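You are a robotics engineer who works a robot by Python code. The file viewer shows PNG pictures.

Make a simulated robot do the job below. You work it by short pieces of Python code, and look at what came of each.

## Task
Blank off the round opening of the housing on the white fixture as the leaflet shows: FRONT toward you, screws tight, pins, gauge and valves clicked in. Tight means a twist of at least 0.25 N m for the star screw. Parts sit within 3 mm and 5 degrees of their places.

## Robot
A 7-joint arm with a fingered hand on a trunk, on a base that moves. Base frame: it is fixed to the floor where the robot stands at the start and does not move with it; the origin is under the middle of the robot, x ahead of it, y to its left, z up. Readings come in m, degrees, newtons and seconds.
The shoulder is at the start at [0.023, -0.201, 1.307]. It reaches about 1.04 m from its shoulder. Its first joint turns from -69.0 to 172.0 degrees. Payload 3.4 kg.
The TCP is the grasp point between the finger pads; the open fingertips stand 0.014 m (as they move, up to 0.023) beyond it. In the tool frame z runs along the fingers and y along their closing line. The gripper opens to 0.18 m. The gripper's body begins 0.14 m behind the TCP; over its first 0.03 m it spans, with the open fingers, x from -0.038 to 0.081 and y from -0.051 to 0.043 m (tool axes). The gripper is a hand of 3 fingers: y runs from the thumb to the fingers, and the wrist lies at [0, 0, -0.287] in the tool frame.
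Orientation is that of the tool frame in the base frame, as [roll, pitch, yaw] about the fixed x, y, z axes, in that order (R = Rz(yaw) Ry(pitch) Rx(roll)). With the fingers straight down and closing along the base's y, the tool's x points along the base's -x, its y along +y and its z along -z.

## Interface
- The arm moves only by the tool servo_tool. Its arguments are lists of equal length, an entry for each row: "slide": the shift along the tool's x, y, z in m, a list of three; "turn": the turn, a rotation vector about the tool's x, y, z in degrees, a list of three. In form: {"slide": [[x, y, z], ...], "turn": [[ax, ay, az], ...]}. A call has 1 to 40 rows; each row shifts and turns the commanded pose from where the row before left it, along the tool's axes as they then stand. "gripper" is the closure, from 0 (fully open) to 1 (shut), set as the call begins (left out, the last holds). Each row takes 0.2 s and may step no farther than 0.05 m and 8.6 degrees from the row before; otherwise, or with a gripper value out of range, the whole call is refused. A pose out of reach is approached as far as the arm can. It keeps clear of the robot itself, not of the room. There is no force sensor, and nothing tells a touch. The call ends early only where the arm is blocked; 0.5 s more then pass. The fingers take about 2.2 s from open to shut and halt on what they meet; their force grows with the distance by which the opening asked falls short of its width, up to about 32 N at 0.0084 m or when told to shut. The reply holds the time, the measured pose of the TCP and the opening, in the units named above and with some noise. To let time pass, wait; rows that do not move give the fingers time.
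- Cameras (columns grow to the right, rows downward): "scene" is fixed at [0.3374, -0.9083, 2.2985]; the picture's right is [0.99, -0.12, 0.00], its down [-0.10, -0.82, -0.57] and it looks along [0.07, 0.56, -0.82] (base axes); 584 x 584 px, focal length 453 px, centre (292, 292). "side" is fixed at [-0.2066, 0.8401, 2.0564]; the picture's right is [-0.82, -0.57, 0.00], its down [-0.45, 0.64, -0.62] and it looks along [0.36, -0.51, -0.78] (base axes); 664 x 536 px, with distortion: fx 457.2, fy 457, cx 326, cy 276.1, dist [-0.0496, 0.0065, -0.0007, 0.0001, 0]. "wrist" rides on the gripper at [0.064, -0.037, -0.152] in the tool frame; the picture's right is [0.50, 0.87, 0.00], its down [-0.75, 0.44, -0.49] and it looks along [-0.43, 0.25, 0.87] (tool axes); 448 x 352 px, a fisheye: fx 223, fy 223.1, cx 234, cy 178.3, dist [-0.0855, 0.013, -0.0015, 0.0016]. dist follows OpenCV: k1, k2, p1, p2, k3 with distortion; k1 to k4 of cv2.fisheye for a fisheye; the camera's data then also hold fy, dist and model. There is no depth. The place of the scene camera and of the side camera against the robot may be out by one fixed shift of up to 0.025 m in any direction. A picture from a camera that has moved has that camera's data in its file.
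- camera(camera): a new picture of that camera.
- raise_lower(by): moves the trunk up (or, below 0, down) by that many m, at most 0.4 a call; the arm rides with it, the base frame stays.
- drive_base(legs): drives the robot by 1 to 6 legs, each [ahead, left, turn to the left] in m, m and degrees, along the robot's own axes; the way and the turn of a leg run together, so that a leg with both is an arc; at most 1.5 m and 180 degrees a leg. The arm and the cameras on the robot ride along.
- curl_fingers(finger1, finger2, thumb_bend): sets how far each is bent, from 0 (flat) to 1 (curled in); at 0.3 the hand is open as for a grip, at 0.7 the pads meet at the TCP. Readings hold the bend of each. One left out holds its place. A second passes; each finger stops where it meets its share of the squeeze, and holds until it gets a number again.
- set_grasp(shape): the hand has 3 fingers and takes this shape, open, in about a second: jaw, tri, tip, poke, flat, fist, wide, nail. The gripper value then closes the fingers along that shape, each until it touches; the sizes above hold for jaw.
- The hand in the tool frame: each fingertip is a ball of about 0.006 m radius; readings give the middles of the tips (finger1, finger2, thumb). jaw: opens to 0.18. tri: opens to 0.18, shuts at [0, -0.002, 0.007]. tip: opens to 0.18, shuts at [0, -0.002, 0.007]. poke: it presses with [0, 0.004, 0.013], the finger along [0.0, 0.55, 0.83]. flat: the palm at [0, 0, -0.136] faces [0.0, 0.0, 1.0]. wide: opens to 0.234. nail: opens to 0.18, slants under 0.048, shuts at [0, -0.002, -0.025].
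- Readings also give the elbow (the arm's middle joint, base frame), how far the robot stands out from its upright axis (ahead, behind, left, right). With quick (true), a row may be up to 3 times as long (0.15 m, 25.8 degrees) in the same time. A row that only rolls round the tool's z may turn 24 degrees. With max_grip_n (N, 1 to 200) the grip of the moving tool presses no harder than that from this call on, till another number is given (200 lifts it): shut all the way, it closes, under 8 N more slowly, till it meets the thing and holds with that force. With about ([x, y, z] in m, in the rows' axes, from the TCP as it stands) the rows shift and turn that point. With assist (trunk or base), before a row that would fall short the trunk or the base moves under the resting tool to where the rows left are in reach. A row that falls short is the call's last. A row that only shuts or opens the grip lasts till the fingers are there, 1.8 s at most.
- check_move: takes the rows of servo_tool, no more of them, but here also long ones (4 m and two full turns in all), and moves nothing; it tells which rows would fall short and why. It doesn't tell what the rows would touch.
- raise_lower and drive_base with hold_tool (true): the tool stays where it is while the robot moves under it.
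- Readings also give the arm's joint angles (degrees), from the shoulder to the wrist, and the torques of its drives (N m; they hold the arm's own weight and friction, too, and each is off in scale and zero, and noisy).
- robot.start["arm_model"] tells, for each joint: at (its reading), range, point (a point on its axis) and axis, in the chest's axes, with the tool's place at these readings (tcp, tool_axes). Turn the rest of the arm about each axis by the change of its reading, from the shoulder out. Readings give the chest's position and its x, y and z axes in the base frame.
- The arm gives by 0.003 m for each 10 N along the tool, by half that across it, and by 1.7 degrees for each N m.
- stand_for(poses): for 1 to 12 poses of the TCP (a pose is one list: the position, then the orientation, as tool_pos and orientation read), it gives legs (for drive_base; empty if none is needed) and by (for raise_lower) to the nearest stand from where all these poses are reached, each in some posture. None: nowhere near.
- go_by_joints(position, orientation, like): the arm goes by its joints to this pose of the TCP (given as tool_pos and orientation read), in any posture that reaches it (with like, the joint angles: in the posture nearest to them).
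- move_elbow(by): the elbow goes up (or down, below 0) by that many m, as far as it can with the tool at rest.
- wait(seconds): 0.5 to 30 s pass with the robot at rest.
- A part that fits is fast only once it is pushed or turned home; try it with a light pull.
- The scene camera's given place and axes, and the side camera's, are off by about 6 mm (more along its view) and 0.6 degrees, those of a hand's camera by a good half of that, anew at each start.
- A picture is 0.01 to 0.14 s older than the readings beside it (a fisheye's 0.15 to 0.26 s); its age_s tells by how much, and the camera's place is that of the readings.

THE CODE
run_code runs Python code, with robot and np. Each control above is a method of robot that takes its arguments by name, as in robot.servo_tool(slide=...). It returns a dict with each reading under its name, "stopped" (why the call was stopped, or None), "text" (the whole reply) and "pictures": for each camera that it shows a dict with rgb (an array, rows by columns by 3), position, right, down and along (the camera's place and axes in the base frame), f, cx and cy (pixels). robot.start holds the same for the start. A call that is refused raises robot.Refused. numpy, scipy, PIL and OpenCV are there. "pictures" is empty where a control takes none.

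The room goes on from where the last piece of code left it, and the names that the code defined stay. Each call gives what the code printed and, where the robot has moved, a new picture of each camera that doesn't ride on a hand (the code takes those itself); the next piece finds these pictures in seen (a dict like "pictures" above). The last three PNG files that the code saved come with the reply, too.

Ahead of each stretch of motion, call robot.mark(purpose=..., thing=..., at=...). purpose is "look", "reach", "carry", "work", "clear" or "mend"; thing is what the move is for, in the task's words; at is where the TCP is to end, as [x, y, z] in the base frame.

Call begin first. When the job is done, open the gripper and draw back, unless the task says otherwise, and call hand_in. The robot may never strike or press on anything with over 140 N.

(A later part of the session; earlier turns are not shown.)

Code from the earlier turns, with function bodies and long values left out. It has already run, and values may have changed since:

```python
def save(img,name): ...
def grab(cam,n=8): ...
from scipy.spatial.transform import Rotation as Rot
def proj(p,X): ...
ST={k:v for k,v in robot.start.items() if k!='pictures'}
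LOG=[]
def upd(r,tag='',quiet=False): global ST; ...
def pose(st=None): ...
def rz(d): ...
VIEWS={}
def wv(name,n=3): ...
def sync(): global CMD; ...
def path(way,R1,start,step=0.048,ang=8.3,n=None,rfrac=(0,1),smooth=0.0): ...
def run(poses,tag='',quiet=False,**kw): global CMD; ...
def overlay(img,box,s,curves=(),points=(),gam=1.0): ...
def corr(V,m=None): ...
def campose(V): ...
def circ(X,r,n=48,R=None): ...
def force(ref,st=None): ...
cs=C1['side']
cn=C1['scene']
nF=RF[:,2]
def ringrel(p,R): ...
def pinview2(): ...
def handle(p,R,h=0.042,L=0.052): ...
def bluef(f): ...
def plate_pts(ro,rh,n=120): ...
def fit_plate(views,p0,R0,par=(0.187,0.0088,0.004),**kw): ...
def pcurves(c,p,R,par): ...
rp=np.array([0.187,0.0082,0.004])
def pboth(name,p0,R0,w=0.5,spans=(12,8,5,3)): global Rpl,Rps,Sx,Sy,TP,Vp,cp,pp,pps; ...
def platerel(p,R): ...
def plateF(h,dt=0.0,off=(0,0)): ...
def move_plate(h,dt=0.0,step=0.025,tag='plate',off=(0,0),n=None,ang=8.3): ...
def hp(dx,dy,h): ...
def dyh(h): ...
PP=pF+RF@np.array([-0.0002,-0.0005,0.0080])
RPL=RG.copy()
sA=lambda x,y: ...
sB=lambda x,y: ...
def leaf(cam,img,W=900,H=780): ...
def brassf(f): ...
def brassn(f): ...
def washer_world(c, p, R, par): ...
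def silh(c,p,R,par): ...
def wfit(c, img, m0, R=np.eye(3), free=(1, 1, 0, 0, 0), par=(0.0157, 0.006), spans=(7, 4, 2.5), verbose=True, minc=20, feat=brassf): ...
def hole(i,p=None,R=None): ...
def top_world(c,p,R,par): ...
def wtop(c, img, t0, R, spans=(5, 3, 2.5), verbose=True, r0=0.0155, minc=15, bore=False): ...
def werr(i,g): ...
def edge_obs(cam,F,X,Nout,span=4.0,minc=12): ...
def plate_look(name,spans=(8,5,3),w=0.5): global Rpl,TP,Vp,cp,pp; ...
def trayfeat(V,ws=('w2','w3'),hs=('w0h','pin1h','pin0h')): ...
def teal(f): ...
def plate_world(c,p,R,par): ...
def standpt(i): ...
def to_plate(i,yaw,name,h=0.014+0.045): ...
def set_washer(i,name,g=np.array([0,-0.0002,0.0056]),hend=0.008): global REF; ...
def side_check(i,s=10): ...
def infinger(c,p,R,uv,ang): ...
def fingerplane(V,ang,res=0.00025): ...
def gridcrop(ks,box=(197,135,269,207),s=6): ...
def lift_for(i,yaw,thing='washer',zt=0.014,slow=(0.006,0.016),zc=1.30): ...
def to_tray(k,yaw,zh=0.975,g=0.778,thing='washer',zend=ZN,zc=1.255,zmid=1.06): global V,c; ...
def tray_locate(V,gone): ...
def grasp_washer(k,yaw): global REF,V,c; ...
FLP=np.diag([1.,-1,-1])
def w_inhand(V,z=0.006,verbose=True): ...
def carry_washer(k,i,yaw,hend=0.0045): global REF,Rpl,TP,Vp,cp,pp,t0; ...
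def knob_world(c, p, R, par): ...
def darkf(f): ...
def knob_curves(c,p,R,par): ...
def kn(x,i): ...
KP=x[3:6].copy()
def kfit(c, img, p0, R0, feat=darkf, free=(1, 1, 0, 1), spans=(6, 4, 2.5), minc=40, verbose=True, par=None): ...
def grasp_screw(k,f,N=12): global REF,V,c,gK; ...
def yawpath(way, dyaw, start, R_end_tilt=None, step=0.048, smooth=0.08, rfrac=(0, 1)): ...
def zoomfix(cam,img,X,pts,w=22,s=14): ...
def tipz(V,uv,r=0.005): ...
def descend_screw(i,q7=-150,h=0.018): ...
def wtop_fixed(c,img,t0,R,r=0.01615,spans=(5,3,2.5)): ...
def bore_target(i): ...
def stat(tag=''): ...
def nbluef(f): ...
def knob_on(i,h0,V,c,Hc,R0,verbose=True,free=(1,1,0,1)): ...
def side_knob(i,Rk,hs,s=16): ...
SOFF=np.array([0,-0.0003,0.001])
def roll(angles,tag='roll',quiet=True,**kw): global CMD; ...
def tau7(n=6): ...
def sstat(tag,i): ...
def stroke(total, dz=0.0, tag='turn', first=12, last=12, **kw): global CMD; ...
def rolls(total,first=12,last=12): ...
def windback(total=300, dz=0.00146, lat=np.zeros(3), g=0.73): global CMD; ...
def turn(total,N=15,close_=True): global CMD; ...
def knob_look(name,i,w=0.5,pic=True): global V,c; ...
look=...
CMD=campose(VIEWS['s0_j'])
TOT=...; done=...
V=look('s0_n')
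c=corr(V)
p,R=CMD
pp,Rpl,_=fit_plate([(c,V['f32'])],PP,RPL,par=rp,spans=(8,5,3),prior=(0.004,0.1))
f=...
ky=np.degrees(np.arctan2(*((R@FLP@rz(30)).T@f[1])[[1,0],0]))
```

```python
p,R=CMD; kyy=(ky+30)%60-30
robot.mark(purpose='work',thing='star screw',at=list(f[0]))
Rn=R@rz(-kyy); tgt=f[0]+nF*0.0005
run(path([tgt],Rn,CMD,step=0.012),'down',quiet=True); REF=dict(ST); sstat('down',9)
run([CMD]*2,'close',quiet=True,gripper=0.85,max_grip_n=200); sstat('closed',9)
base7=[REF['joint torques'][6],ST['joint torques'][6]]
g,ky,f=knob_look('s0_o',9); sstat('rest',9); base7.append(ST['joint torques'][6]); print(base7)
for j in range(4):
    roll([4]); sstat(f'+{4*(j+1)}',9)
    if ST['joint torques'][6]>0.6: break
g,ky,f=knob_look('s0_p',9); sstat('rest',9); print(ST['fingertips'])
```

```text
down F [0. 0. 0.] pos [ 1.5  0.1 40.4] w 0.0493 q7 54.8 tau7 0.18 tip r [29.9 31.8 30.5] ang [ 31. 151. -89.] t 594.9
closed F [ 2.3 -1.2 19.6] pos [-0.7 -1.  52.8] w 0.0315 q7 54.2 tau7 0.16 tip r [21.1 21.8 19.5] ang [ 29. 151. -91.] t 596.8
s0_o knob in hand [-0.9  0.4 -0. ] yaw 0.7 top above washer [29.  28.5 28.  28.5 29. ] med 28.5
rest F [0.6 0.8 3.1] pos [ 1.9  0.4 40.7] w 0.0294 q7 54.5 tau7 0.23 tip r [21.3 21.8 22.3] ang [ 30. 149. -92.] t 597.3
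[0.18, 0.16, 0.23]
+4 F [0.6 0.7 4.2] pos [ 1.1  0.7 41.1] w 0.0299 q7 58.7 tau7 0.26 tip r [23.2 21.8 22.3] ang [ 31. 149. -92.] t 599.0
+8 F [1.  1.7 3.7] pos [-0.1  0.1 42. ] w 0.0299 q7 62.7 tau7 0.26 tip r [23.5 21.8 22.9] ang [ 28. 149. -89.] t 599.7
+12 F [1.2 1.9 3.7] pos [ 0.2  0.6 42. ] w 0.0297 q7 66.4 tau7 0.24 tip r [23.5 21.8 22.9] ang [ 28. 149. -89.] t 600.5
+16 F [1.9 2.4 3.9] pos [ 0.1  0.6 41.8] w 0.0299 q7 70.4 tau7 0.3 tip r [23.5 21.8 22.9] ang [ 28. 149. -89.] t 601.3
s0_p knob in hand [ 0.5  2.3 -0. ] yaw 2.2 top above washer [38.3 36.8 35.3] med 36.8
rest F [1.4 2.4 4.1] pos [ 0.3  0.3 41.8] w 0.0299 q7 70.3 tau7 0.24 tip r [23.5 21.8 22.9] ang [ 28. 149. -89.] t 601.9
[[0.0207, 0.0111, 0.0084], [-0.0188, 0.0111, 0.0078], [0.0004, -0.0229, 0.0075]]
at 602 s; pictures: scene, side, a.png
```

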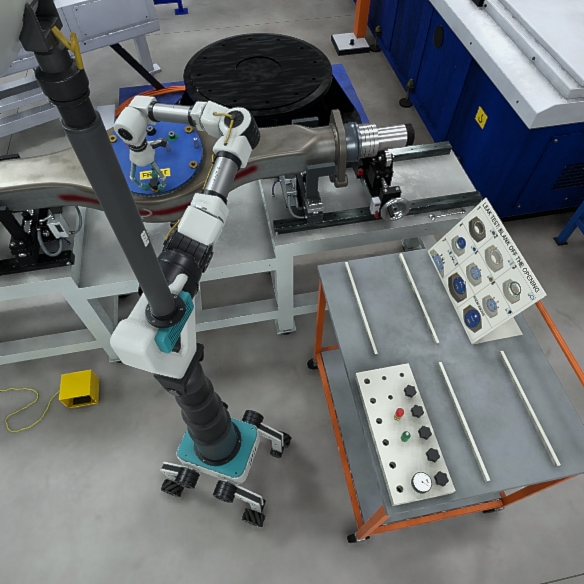

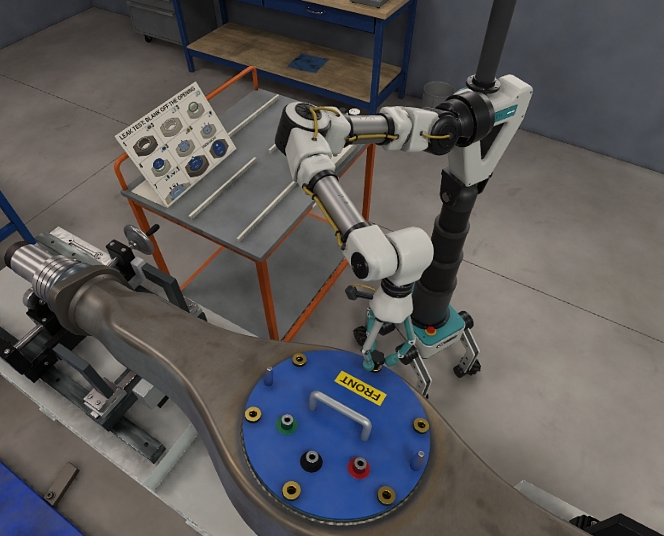

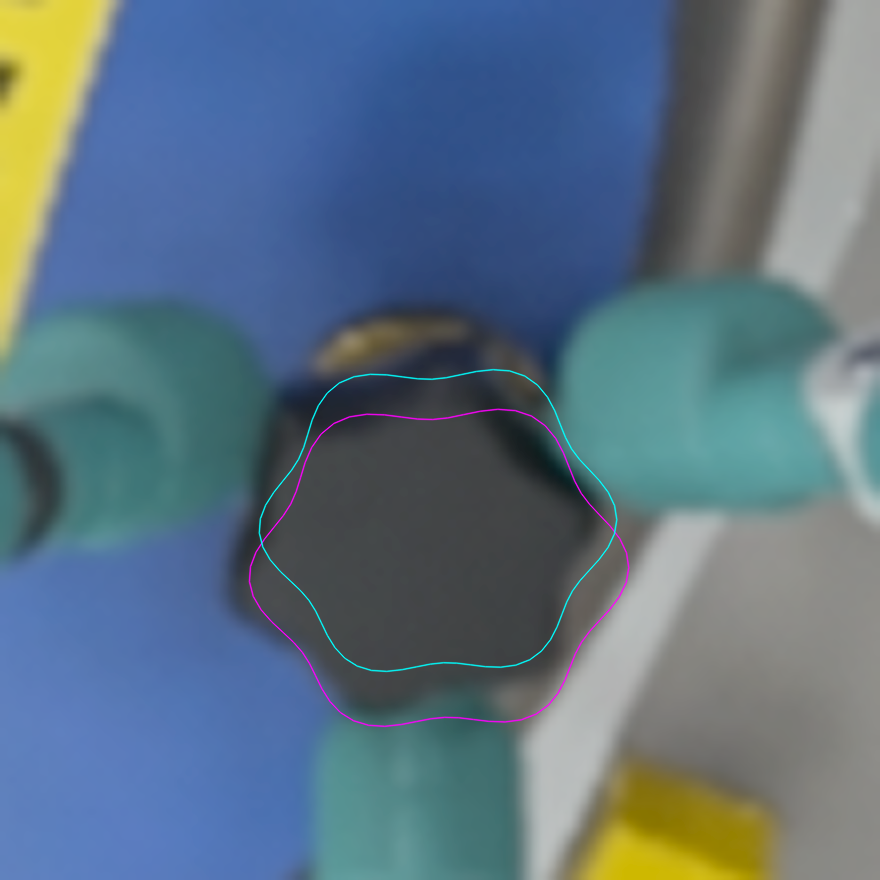

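```python
for tag,s_ in LOG[-32:]:
    tp=np.array(s_['fingertips']); print(f"{tag:6s} t={s_['time_s']:.1f} h={(np.array(s_['tool_pos'])-hole(9))@nF*1000:.1f} w={s_['grip_width']} r={(np.hypot(tp[:,0],tp[:,1])*1000).round(1)} z={(tp[:,2]*1000).round(1)} bend={s_['bend']} tau7={s_['joint torques'][6]} q7={s_['joint angles'][6]} chest={s_['chest position'][2]}")
print(ST['text'] if 'text' in ST else '')
save(np.hstack([overlay(VIEWS[k]['rgb'],(90,90,380,300),2,gam=0.8) for k in ['s0_l','s0_o']]),'a.png')
save(overlay(VIEWS['s0_p']['rgb'],(90,90,380,300),4,gam=0.8),'b.png')
```

```text
wait   t=546.6 h=45.5 w=0.0308 r=[19.2 20.2 20.3] z=[7.  5.6 6.8] bend=[0.64, 0.64, 0.63] tau7=0.22 q7=158.8 chest=1.3874
back   t=551.0 h=49.3 w=0.0498 r=[31.4 30.  29.9] z=[6.7 7.1 7.1] bend=[0.59, 0.59, 0.59] tau7=0.17 q7=-139.7 chest=1.3874
wait   t=551.5 h=48.7 w=0.0498 r=[31.4 30.  29.9] z=[6.7 7.1 7.1] bend=[0.59, 0.59, 0.59] tau7=0.19 q7=-139.8 chest=1.3874
close  t=552.3 h=47.4 w=0.0358 r=[22.9 24.7 23. ] z=[7.2 7.  6.9] bend=[0.62, 0.62, 0.62] tau7=0.15 q7=-139.8 chest=1.3874
turn   t=555.8 h=46.6 w=0.0331 r=[21.4 22.7 21.3] z=[6.2 7.  6.2] bend=[0.64, 0.63, 0.62] tau7=0.3 q7=159.3 chest=1.3871
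back   t=560.3 h=46.6 w=0.0494 r=[30.1 30.2 31. ] z=[6.9 7.3 7.1] bend=[0.59, 0.6, 0.59] tau7=0.23 q7=-139.4 chest=1.3876
turn   t=564.7 h=43.6 w=0.0318 r=[20.5 21.5 20.4] z=[7.2 7.1 5.6] bend=[0.64, 0.63, 0.63] tau7=0.22 q7=159.7 chest=1.3896
back   t=569.1 h=44.0 w=0.0472 r=[30.3 29.6 30.5] z=[6.9 7.4 8. ] bend=[0.59, 0.59, 0.6] tau7=0.18 q7=-139.8 chest=1.3864
wait   t=569.6 h=44.0 w=0.0472 r=[30.3 29.6 30.5] z=[6.9 7.4 8. ] bend=[0.59, 0.59, 0.6] tau7=0.23 q7=-139.7 chest=1.3864
close  t=571.0 h=43.2 w=0.0312 r=[21.7 22.1 19.1] z=[6.6 6.7 6.3] bend=[0.63, 0.63, 0.63] tau7=0.24 q7=-139.6 chest=1.3864
turn   t=573.4 h=41.8 w=0.0307 r=[20.2 22.1 19.1] z=[6.7 6.7 6.3] bend=[0.64, 0.63, 0.63] tau7=0.28 q7=40.6 chest=1.3892
turn   t=575.2 h=41.2 w=0.0306 r=[21.6 21.3 19.1] z=[7.  7.8 6.3] bend=[0.64, 0.63, 0.63] tau7=0.29 q7=159.5 chest=1.389
wait   t=575.7 h=41.7 w=0.0298 r=[21.6 21.3 20.6] z=[7.  7.8 7. ] bend=[0.63, 0.63, 0.63] tau7=0.19 q7=159.5 chest=1.389
back   t=580.1 h=39.8 w=0.0482 r=[31.2 29.4 31.4] z=[7.  7.4 8.2] bend=[0.59, 0.59, 0.59] tau7=0.16 q7=-143.6 chest=1.3881
close  t=581.5 h=39.3 w=0.0317 r=[20.3 21.6 20.7] z=[6.8 7.4 5.8] bend=[0.63, 0.63, 0.63] tau7=0.21 q7=-143.5 chest=1.3881
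turn   t=582.9 h=40.2 w=0.0316 r=[21.8 21.6 20.7] z=[6.3 7.4 5.8] bend=[0.63, 0.63, 0.63] tau7=0.29 q7=-83.7 chest=1.3883
turn   t=584.2 h=40.4 w=0.0313 r=[21.9 21.1 20.7] z=[6.  7.1 5.8] bend=[0.64, 0.63, 0.63] tau7=0.23 q7=-23.6 chest=1.3867
turn   t=585.6 h=40.2 w=0.0313 r=[21.9 21.1 20.7] z=[6.  7.1 5.8] bend=[0.64, 0.63, 0.63] tau7=0.26 q7=36.5 chest=1.3858
turn   t=586.9 h=50.6 w=0.0218 r=[3.4 3.  4.3] z=[0.9 1.6 0.6] bend=[0.72, 0.72, 0.66] tau7=0.19 q7=96.2 chest=1.3894
turn   t=588.4 h=54.7 w=0.0017 r=[4.6 3.9 3.2] z=[4.6 6.6 4.5] bend=[0.71, 0.71, 0.72] tau7=0.19 q7=155.0 chest=1.3889
wait   t=589.0 h=51.1 w=0.0 r=[11.5 15.7  7.8] z=[2.  0.4 3.3] bend=[0.74, 0.76, 0.73] tau7=0.36 q7=155.1 chest=1.3911
off    t=590.3 h=60.6 w=0.0048 r=[9.5 8.6 8.1] z=[7.7 7.9 7.3] bend=[0.69, 0.69, 0.69] tau7=0.22 q7=155.1 chest=1.3898
back   t=593.1 h=60.1 w=0.0493 r=[29.9 31.8 30.5] z=[6.6 7.  6.7] bend=[0.59, 0.59, 0.59] tau7=0.17 q7=36.2 chest=1.3876
wait   t=593.6 h=60.2 w=0.0493 r=[29.9 31.8 30.5] z=[6.6 7.  6.7] bend=[0.59, 0.59, 0.59] tau7=0.25 q7=36.3 chest=1.3876
down   t=594.9 h=40.4 w=0.0493 r=[29.9 31.8 30.5] z=[6.6 7.  6.7] bend=[0.59, 0.59, 0.59] tau7=0.18 q7=54.8 chest=1.3876
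close  t=596.8 h=52.8 w=0.0315 r=[21.1 21.8 19.5] z=[7.6 6.7 7. ] bend=[0.63, 0.63, 0.63] tau7=0.16 q7=54.2 chest=1.3887
wait   t=597.3 h=40.7 w=0.0294 r=[21.3 21.8 22.3] z=[8.  7.8 8.1] bend=[0.63, 0.63, 0.63] tau7=0.23 q7=54.5 chest=1.3886
roll   t=599.0 h=41.1 w=0.0299 r=[23.2 21.8 22.3] z=[7.9 7.8 8.1] bend=[0.63, 0.63, 0.63] tau7=0.26 q7=58.7 chest=1.3886
roll   t=599.7 h=42.0 w=0.0299 r=[23.5 21.8 22.9] z=[8.4 7.8 7.5] bend=[0.63, 0.63, 0.63] tau7=0.26 q7=62.7 chest=1.3879
roll   t=600.5 h=42.0 w=0.0297 r=[23.5 21.8 22.9] z=[8.4 7.8 7.5] bend=[0.62, 0.63, 0.63] tau7=0.24 q7=66.4 chest=1.3879
roll   t=601.3 h=41.8 w=0.0299 r=[23.5 21.8 22.9] z=[8.4 7.8 7.5] bend=[0.62, 0.63, 0.63] tau7=0.3 q7=70.4 chest=1.3879
wait   t=601.9 h=41.8 w=0.0299 r=[23.5 21.8 22.9] z=[8.4 7.8 7.5] bend=[0.62, 0.63, 0.63] tau7=0.24 q7=70.3 chest=1.3879
time_s: 601.9
tool_pos: [-0.0135, 0.3948, 1.1732]
orientation: [-167.9, 2.4, -5.6]
grip_width: 0.0299
shape: jaw
bend: [0.62, 0.63, 0.63]
fingertips: [[0.0207, 0.0111, 0.0084], [-0.0188, 0.0111, 0.0078], [0.0004, -0.0229, 0.0075]]
joint angles: [19.3, 109.3, -26.1, 95.8, -83.4, 76.0, 70.3]
joint torques: [4.52, 16.04, 5.02, -1.28, 0.03, 0.77, 0.24]
elbow: [0.3176, 0.1948, 1.5089]
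trunk travel left (down, up): [-0.495, 0.048]
robot x, y, heading: [0.0893, -0.3296, 155.1]
stands out: [0.441, 0.273, 0.264, 0.678]
chest position: [0.0897, -0.3202, 1.3879]
chest axes: [[-0.9084, 0.418, -0.0026], [-0.418, -0.9084, 0.0056], [0.0, 0.0062, 1.0]]
at 602 s; pictures: a.png, b.png
```

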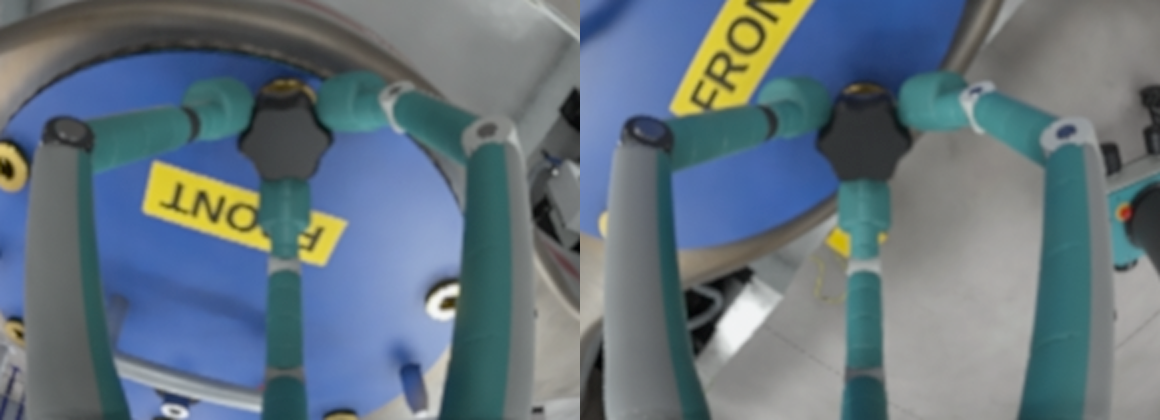

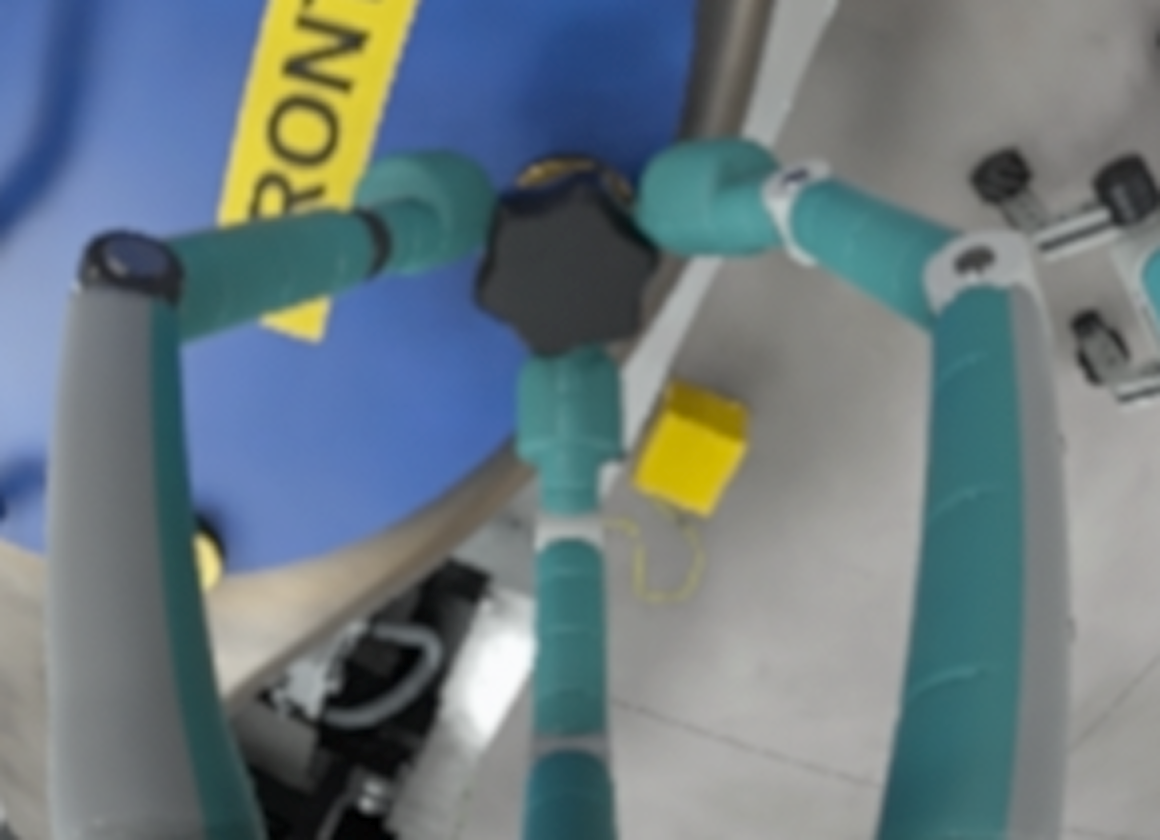

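```python
def sstat(tag,i):
    f=force(REF); p_=np.array(ST['tool_pos']); tp=np.array(ST['fingertips'])
    lag=Rot.from_matrix(pose()[1].T@CMD[1]).as_rotvec(degrees=True)[2]
    print(tag,'F',(RPL.T@f[:3]).round(1),'pos',((p_-hole(i))@RPL*1000).round(1),'w',ST['grip_width'],'q7',ST['joint angles'][6],'tau7',ST['joint torques'][6],'lag',round(lag,2),'r',(np.hypot(tp[:,0],tp[:,1])*1000).round(1),'ang',np.degrees(np.arctan2(tp[:,1],tp[:,0])).round(0),'z',(tp[:,2]*1000).round(1),'t',ST['time_s'])
roll([0,-8,-8],gripper=0.78); sstat('back',9); REF=dict(ST)
run([CMD],'close',quiet=True,gripper=1.0,max_grip_n=15); sstat('closed',9)
upd(robot.wait(seconds=0.5),'wait',True); sstat('wait',9)
g,ky,f=knob_look('s0_q',9); sstat('rest',9)
```

```text
back F [ 0.2  0.2 -0.6] pos [ 0.5  0.5 41.3] w 0.0394 q7 54.4 tau7 0.17 lag 0.08 r [25.7 26.1 25.7] ang [ 30. 150. -90.] z [6.7 6.2 7.4] t 607.3
closed F [ 1. -1.  8.] pos [ 1.3 -1.1 43.8] w 0.0236 q7 54.3 tau7 0.14 lag -0.04 r [20.9 22.5 20.9] ang [ 32. 150. -90.] z [8.4 7.9 8.1] t 608.3
wait F [-0.8 -0.3  8.3] pos [ 0.1 -0.6 45.1] w 0.0277 q7 54.2 tau7 0.15 lag 0.1 r [20.3 19.7 22.2] ang [ 30. 152. -90.] z [7.7 7.4 7.3] t 608.9
s0_q knob in hand [ 3.  -3.9  0. ] yaw 1.0 top above washer [23.8 23. ] med 23.4
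rest F [ 1.   4.6 10.7] pos [-3.1 -2.8 52. ] w 0.0193 q7 54.1 tau7 0.15 lag -0.0 r [3. 3. 7.] ang [  4. 163. -90.] z [2.4 0.3 1.3] t 609.4
at 610 s; pictures: scene, side, a.png
```

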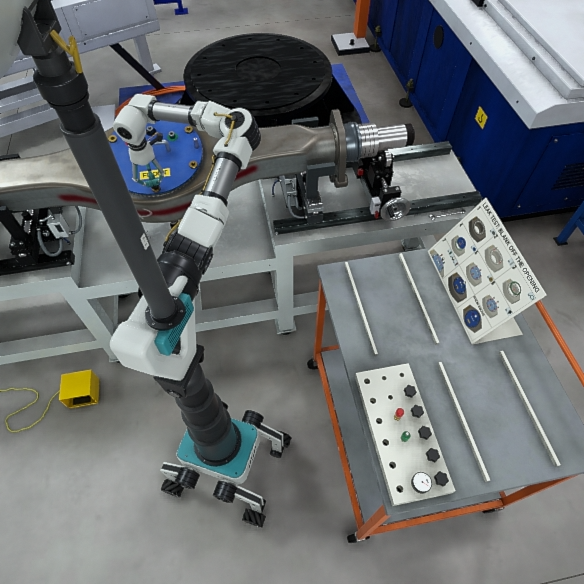

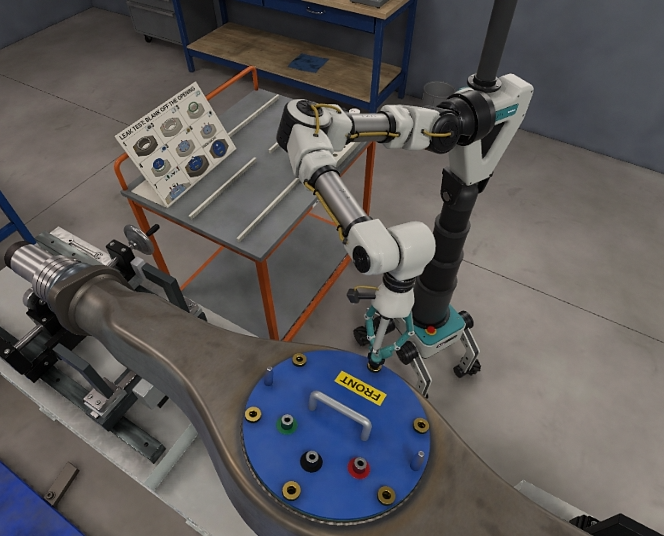

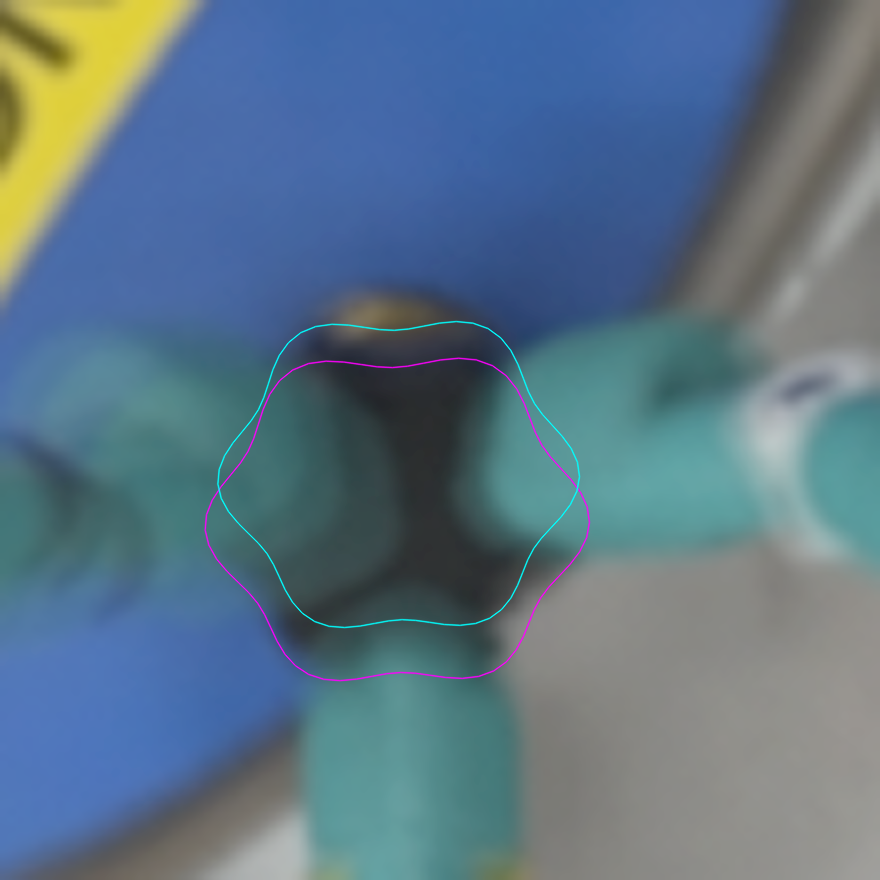

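```python
sync(); p,R=CMD   # measured; the command lies about 11 mm lower
run([(p+nF*0.009,R),(p+nF*0.016,R)],'off',quiet=True,gripper=0.95,max_grip_n=200); sstat('off',9)
run([CMD],'open',quiet=True,gripper=0.73)
V=look('s0_r'); c=corr(V); p,R=CMD; sstat('open',9)
pp,Rpl,_=fit_plate([(c,V['f32'])],PP,RPL,par=rp,spans=(8,5,3),prior=(0.004,0.1))
f=kfit(c,V['f32'],hole(9,pp,Rpl)+nF*0.037,R@FLP@rz(30),minc=22)
ky=np.degrees(np.arctan2(*((R@FLP@rz(30)).T@f[1])[[1,0],0])); print('yaw in hand',(ky+30)%60-30,((f[0]-p)@R*1000).round(1))
run(path([f[0]-nF*0.0065],R@rz(-((ky+30)%60-30)),CMD,step=0.014),'down',quiet=True); REF=dict(ST); sstat('down',9)
run([CMD],'close',quiet=True,gripper=0.835); sstat('closed',9)
upd(robot.wait(seconds=0.5),'wait',True); sstat('wait',9)
V=wv('s0_s'); save(overlay(V['rgb'],(180,90,290,200),8,gam=0.7),'a.png'); save(side_knob(9,f[1],(0.037,)),'c.png')
```

```text
off F [-0.3 -0.6  4.4] pos [-0.1  0.4 57.3] w 0.0095 q7 54.2 tau7 0.25 lag 0.07 r [11.1 10.5 11.7] ang [ 27. 149. -89.] z [6.7 7.3 7.2] t 613.7
open F [-0.2  0.   0.3] pos [ 0.3  1.1 55.8] w 0.0505 q7 54.3 tau7 0.2 lag -0.02 r [30.7 31.3 30.8] ang [ 31. 149. -89.] z [6.6 7.  6.8] t 615.2
fit [-0.0272  0.5672  1.1706] [  0.06 -12.64  94.32] par [0.187  0.0082 0.004 ] n [58] med px 0.17 sd [0.25 0.18 0.41] [0.09 0.1  0.19] [0. 0. 0.]
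knob [-0.0152  0.396   1.17  ] d [-0.25  1.14  0.  ] yaw -1.6 n 65 med px 0.29
yaw in hand -1.6181206432688064 [-0.6 -0.1 17.9]
down F [0. 0. 0.] pos [ 1.1  1.9 32.4] w 0.0505 q7 56.0 tau7 0.25 lag 0.0 r [30.7 31.3 30.8] ang [ 31. 149. -89.] z [6.6 7.  6.8] t 616.0
closed F [ 1.7 -1.9 18.4] pos [ 0.3  0.6 42.8] w 0.0351 q7 55.7 tau7 0.16 lag -0.14 r [18.5 17.5 19.1] ang [ 28. 148. -90.] z [5.2 5.6 4.2] t 617.4
wait F [ 1.4 -1.6 20.7] pos [ 0.1  0.6 42.6] w 0.0351 q7 55.4 tau7 0.14 lag -0.04 r [18.5 17.5 19.1] ang [ 28. 148. -90.] z [5.2 5.6 4.2] t 618.0
at 619 s; pictures: scene, side, a.png, c.png
```

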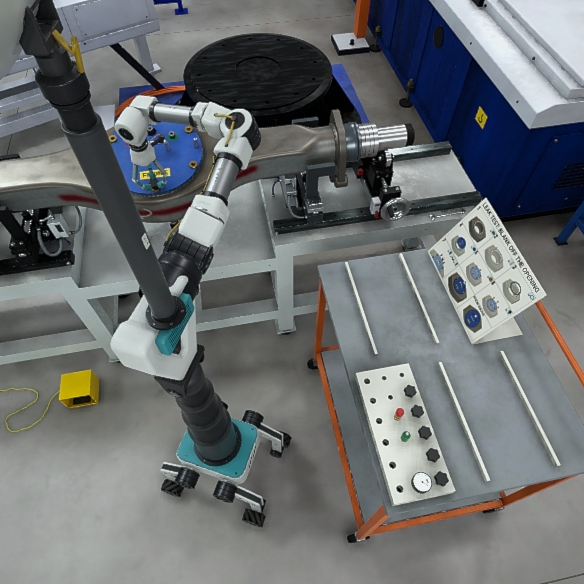

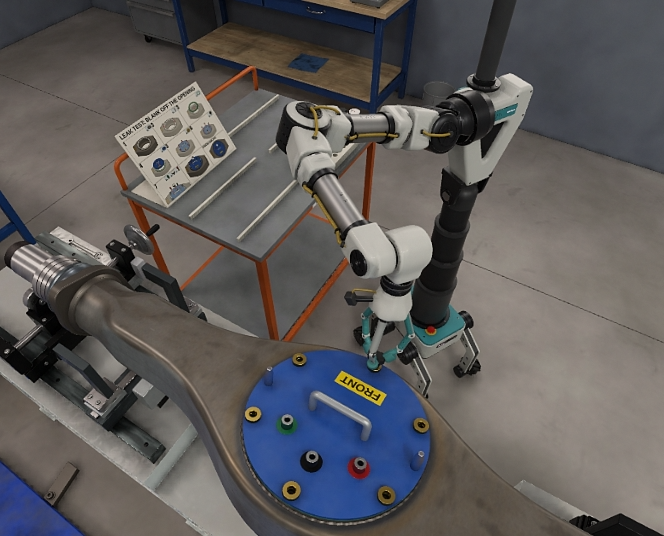

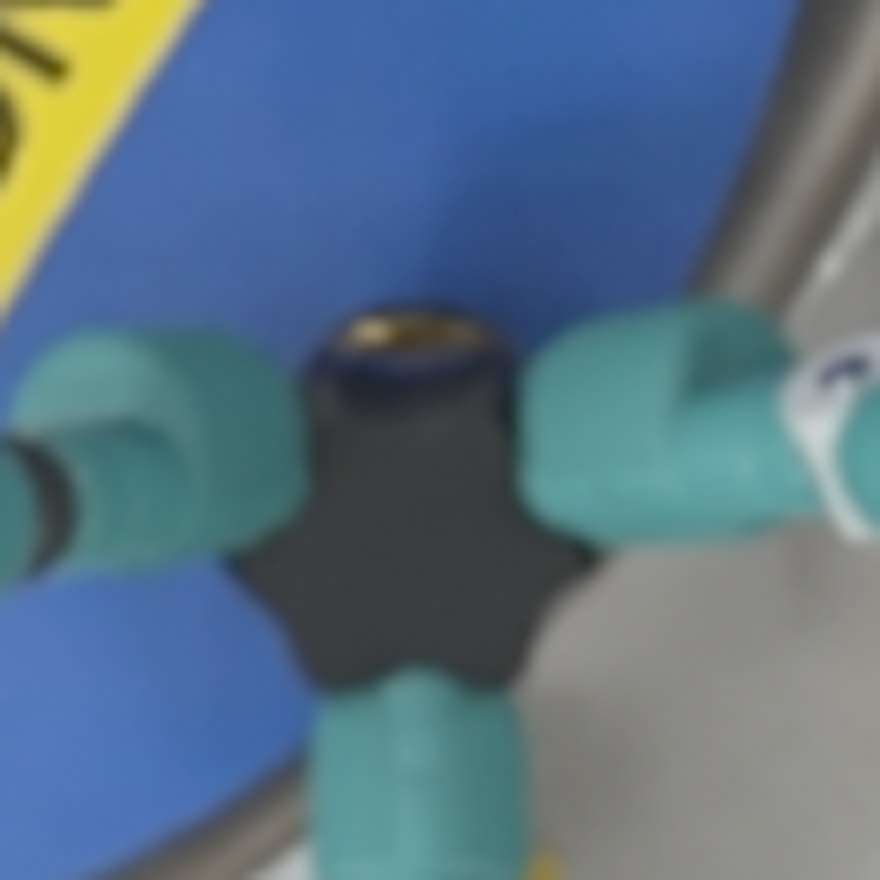

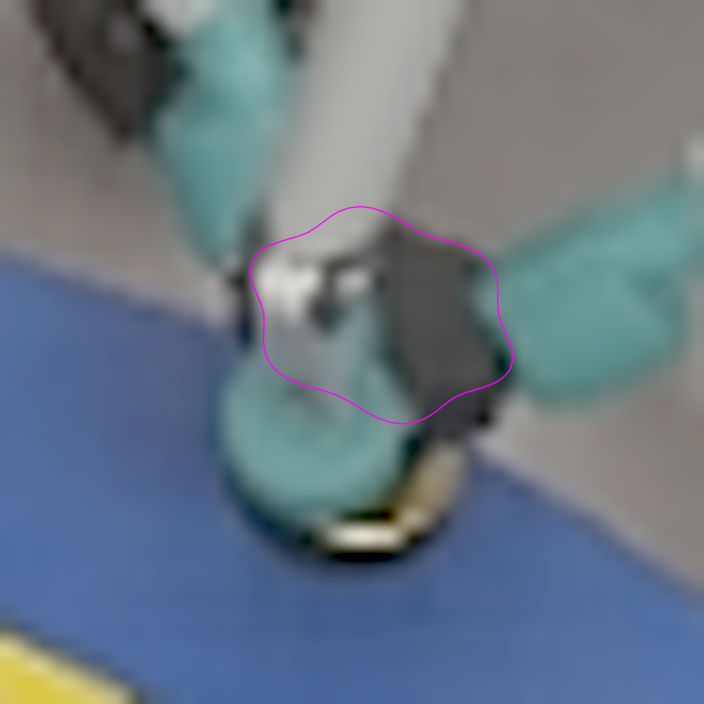

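```python
Sx=grab('side',16); Sy=grab('scene',16); V=wv('s0_t',6); c=corr(V); p,R=campose(V)
tips=np.array(ST['fingertips'])@R.T+p
def ballc(cam,X,r=0.006):
    d=X-cam['position']; d/=np.linalg.norm(d); a=np.cross(d,[0,0,1.]); a/=np.linalg.norm(a); b=np.cross(d,a)
    return proj(cam,circ(X,r,R=np.c_[a,b,d]))
ims=[]
for cam,S_ in ((cs,Sx),(cn,Sy)):
    u=proj(cam,(hole(9)+nF*0.035)[None])[0].astype(int); w=24 if cam is cs else 15
    cu=[knob_curves(cam,hole(9)+nF*0.037+SOFF,f[1],KP)[0]]+[(ballc(cam,t_),(255,255,0)) for t_ in tips]+[(proj(cam,circ(hole(9)+nF*0.008+SOFF,0.016,R=RPL)),(0,255,0))]
    im=overlay(S_['rgb'],(u[0]-w,u[1]-w,u[0]+w,u[1]+w),14 if cam is cs else 22,cu,gam=0.6); ims.append(im[:660,:660])
save(np.hstack(ims),'a.png')
pp,Rpl,_=fit_plate([(c,V['f32'])],PP,RPL,par=rp,spans=(8,5,3),prior=(0.004,0.1)); print('hand vs hole',((p-hole(9,pp,Rpl))@RPL*1000).round(1))
H=hole(9,pp,Rpl)
save(overlay(V['rgb'],(180,100,290,200),10,knob_curves(c,H+nF*0.037,f[1],KP)+[(ballc(c,t_),(255,255,0)) for t_ in tips]+[(proj(c,circ(H+nF*0.008,0.016,R=RPL)),(0,255,0))],gam=0.6),'b.png')
a=[robot.camera(camera='wrist')['pictures']['wrist']['rgb'].astype(float) for _ in range(2)]; print(np.abs(a[0]-a[1]).mean())
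```

```text
fit [-0.0254  0.568   1.1708] [  0.03 -12.37  94.11] par [0.187  0.0082 0.004 ] n [54] med px 0.15 sd [0.3  0.34 0.45] [0.24 0.11 0.13] [0. 0. 0.]
hand vs hole [ 0.  -1.2 40.9]
11.423056598349566
at 627 s; pictures: a.png, b.png
```

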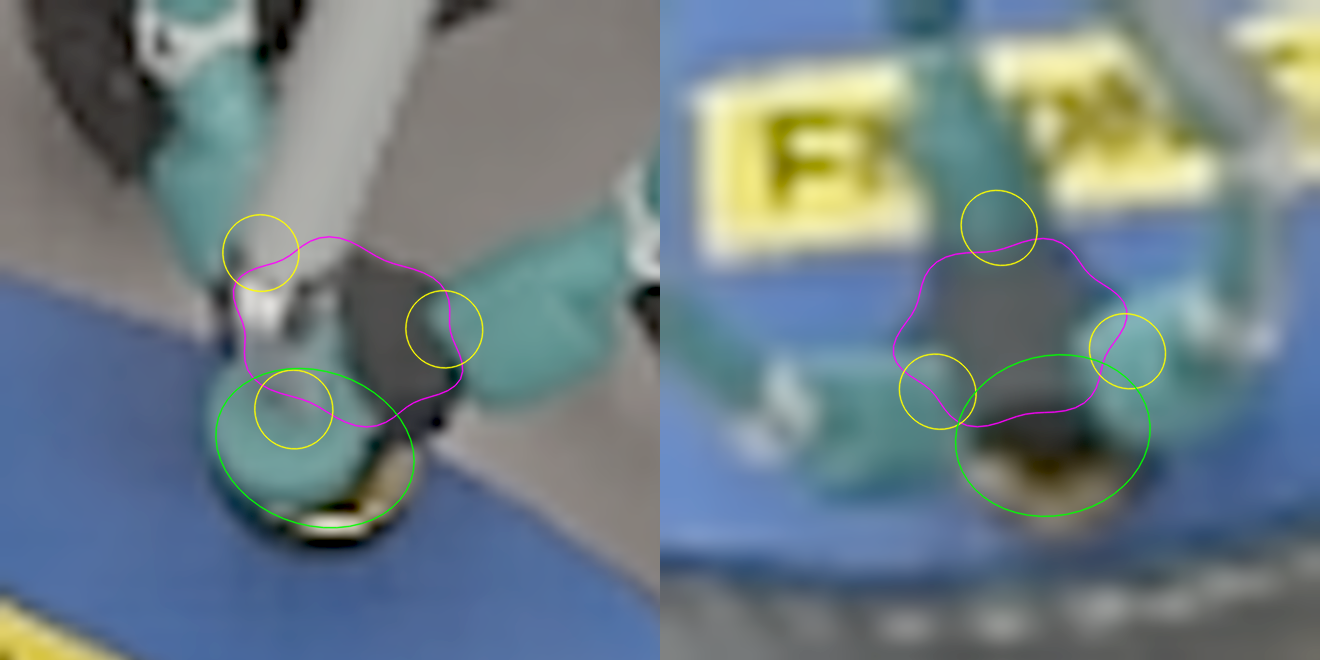

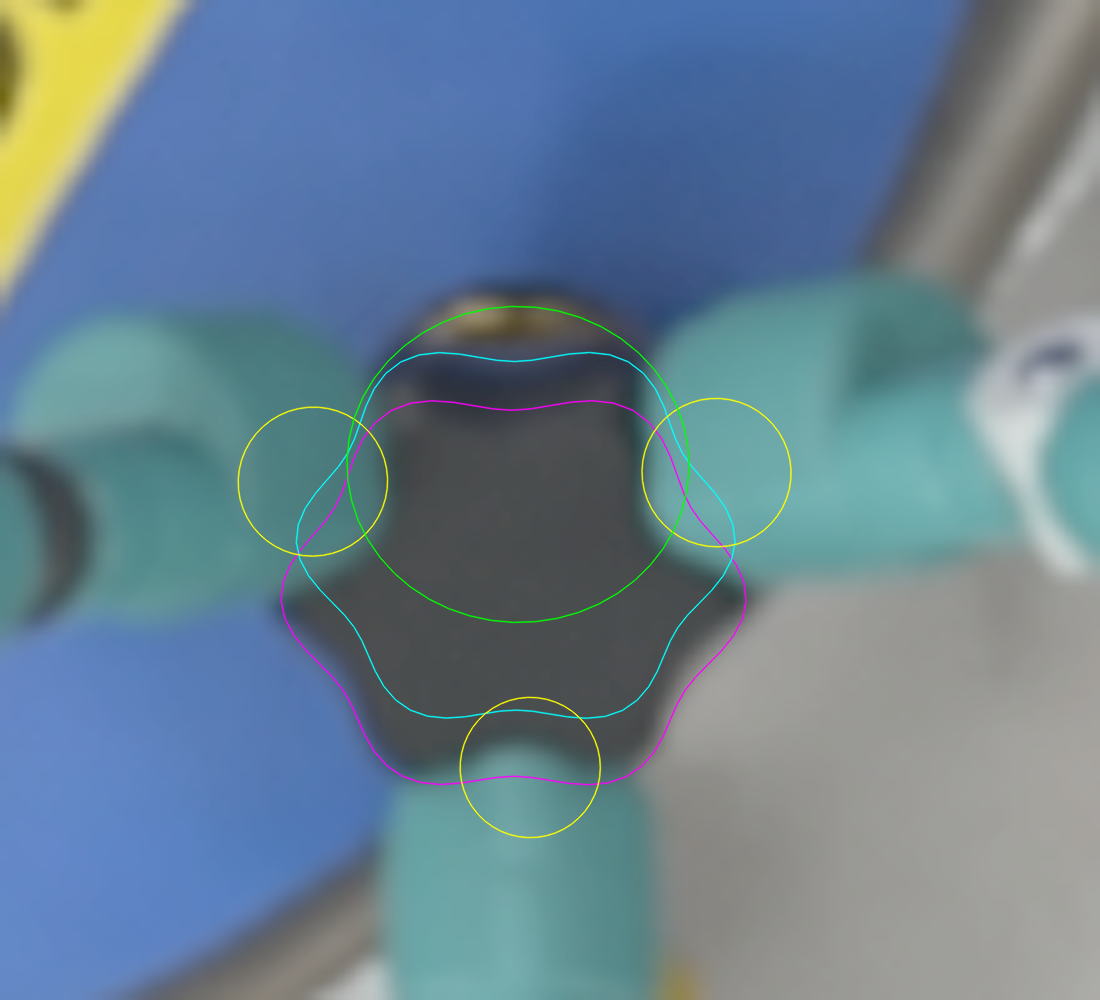

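```python
import inspect
print(robot.start['text'][:3000])
V=wv('s0_now',3)
save(overlay(V['rgb'],(120,40,350,260),4,[],gam=0.7),'a.png')
r=robot.camera(camera='scene'); from PIL import Image
Image.fromarray(r['pictures']['scene']['rgb']).resize((1168,1168)).save('b.png')
r=robot.camera(camera='side')
Image.fromarray(r['pictures']['side']['rgb']).resize((1328,1072)).save('c.png')
print(r['text'])
```

```text
time_s: 0.0
tool_pos: [0.3535, -0.5707, 1.2594]
orientation: [179.8, -0.1, 180.0]
grip_width: 0.1801
shape: jaw
bend: [0.3, 0.3, 0.3]
fingertips: [[0.0829, 0.0474, 0.0073], [-0.0829, 0.0486, 0.0066], [-0.0002, -0.0958, 0.0066]]
joint angles: [17.2, 120.8, -14.1, 86.4, -61.1, 96.1, 79.6]
joint torques: [5.58, 16.81, 6.63, -3.09, 0.43, 0.1, 0.19]
elbow: [-0.0026, -0.5329, 1.4971]
trunk travel left (down, up): [-0.413, 0.129]
robot x, y, heading: [-0.002, -0.0021, 0.1]
stands out: [0.445, 0.272, 0.262, 0.68]
chest position: [0.0033, -0.0094, 1.3067]
chest axes: [[0.9999, 0.0001, -0.0124], [0.0, 1.0, 0.0064], [0.0124, -0.0064, 0.9999]]
taken
at 632 s; pictures: a.png, b.png, c.png
```

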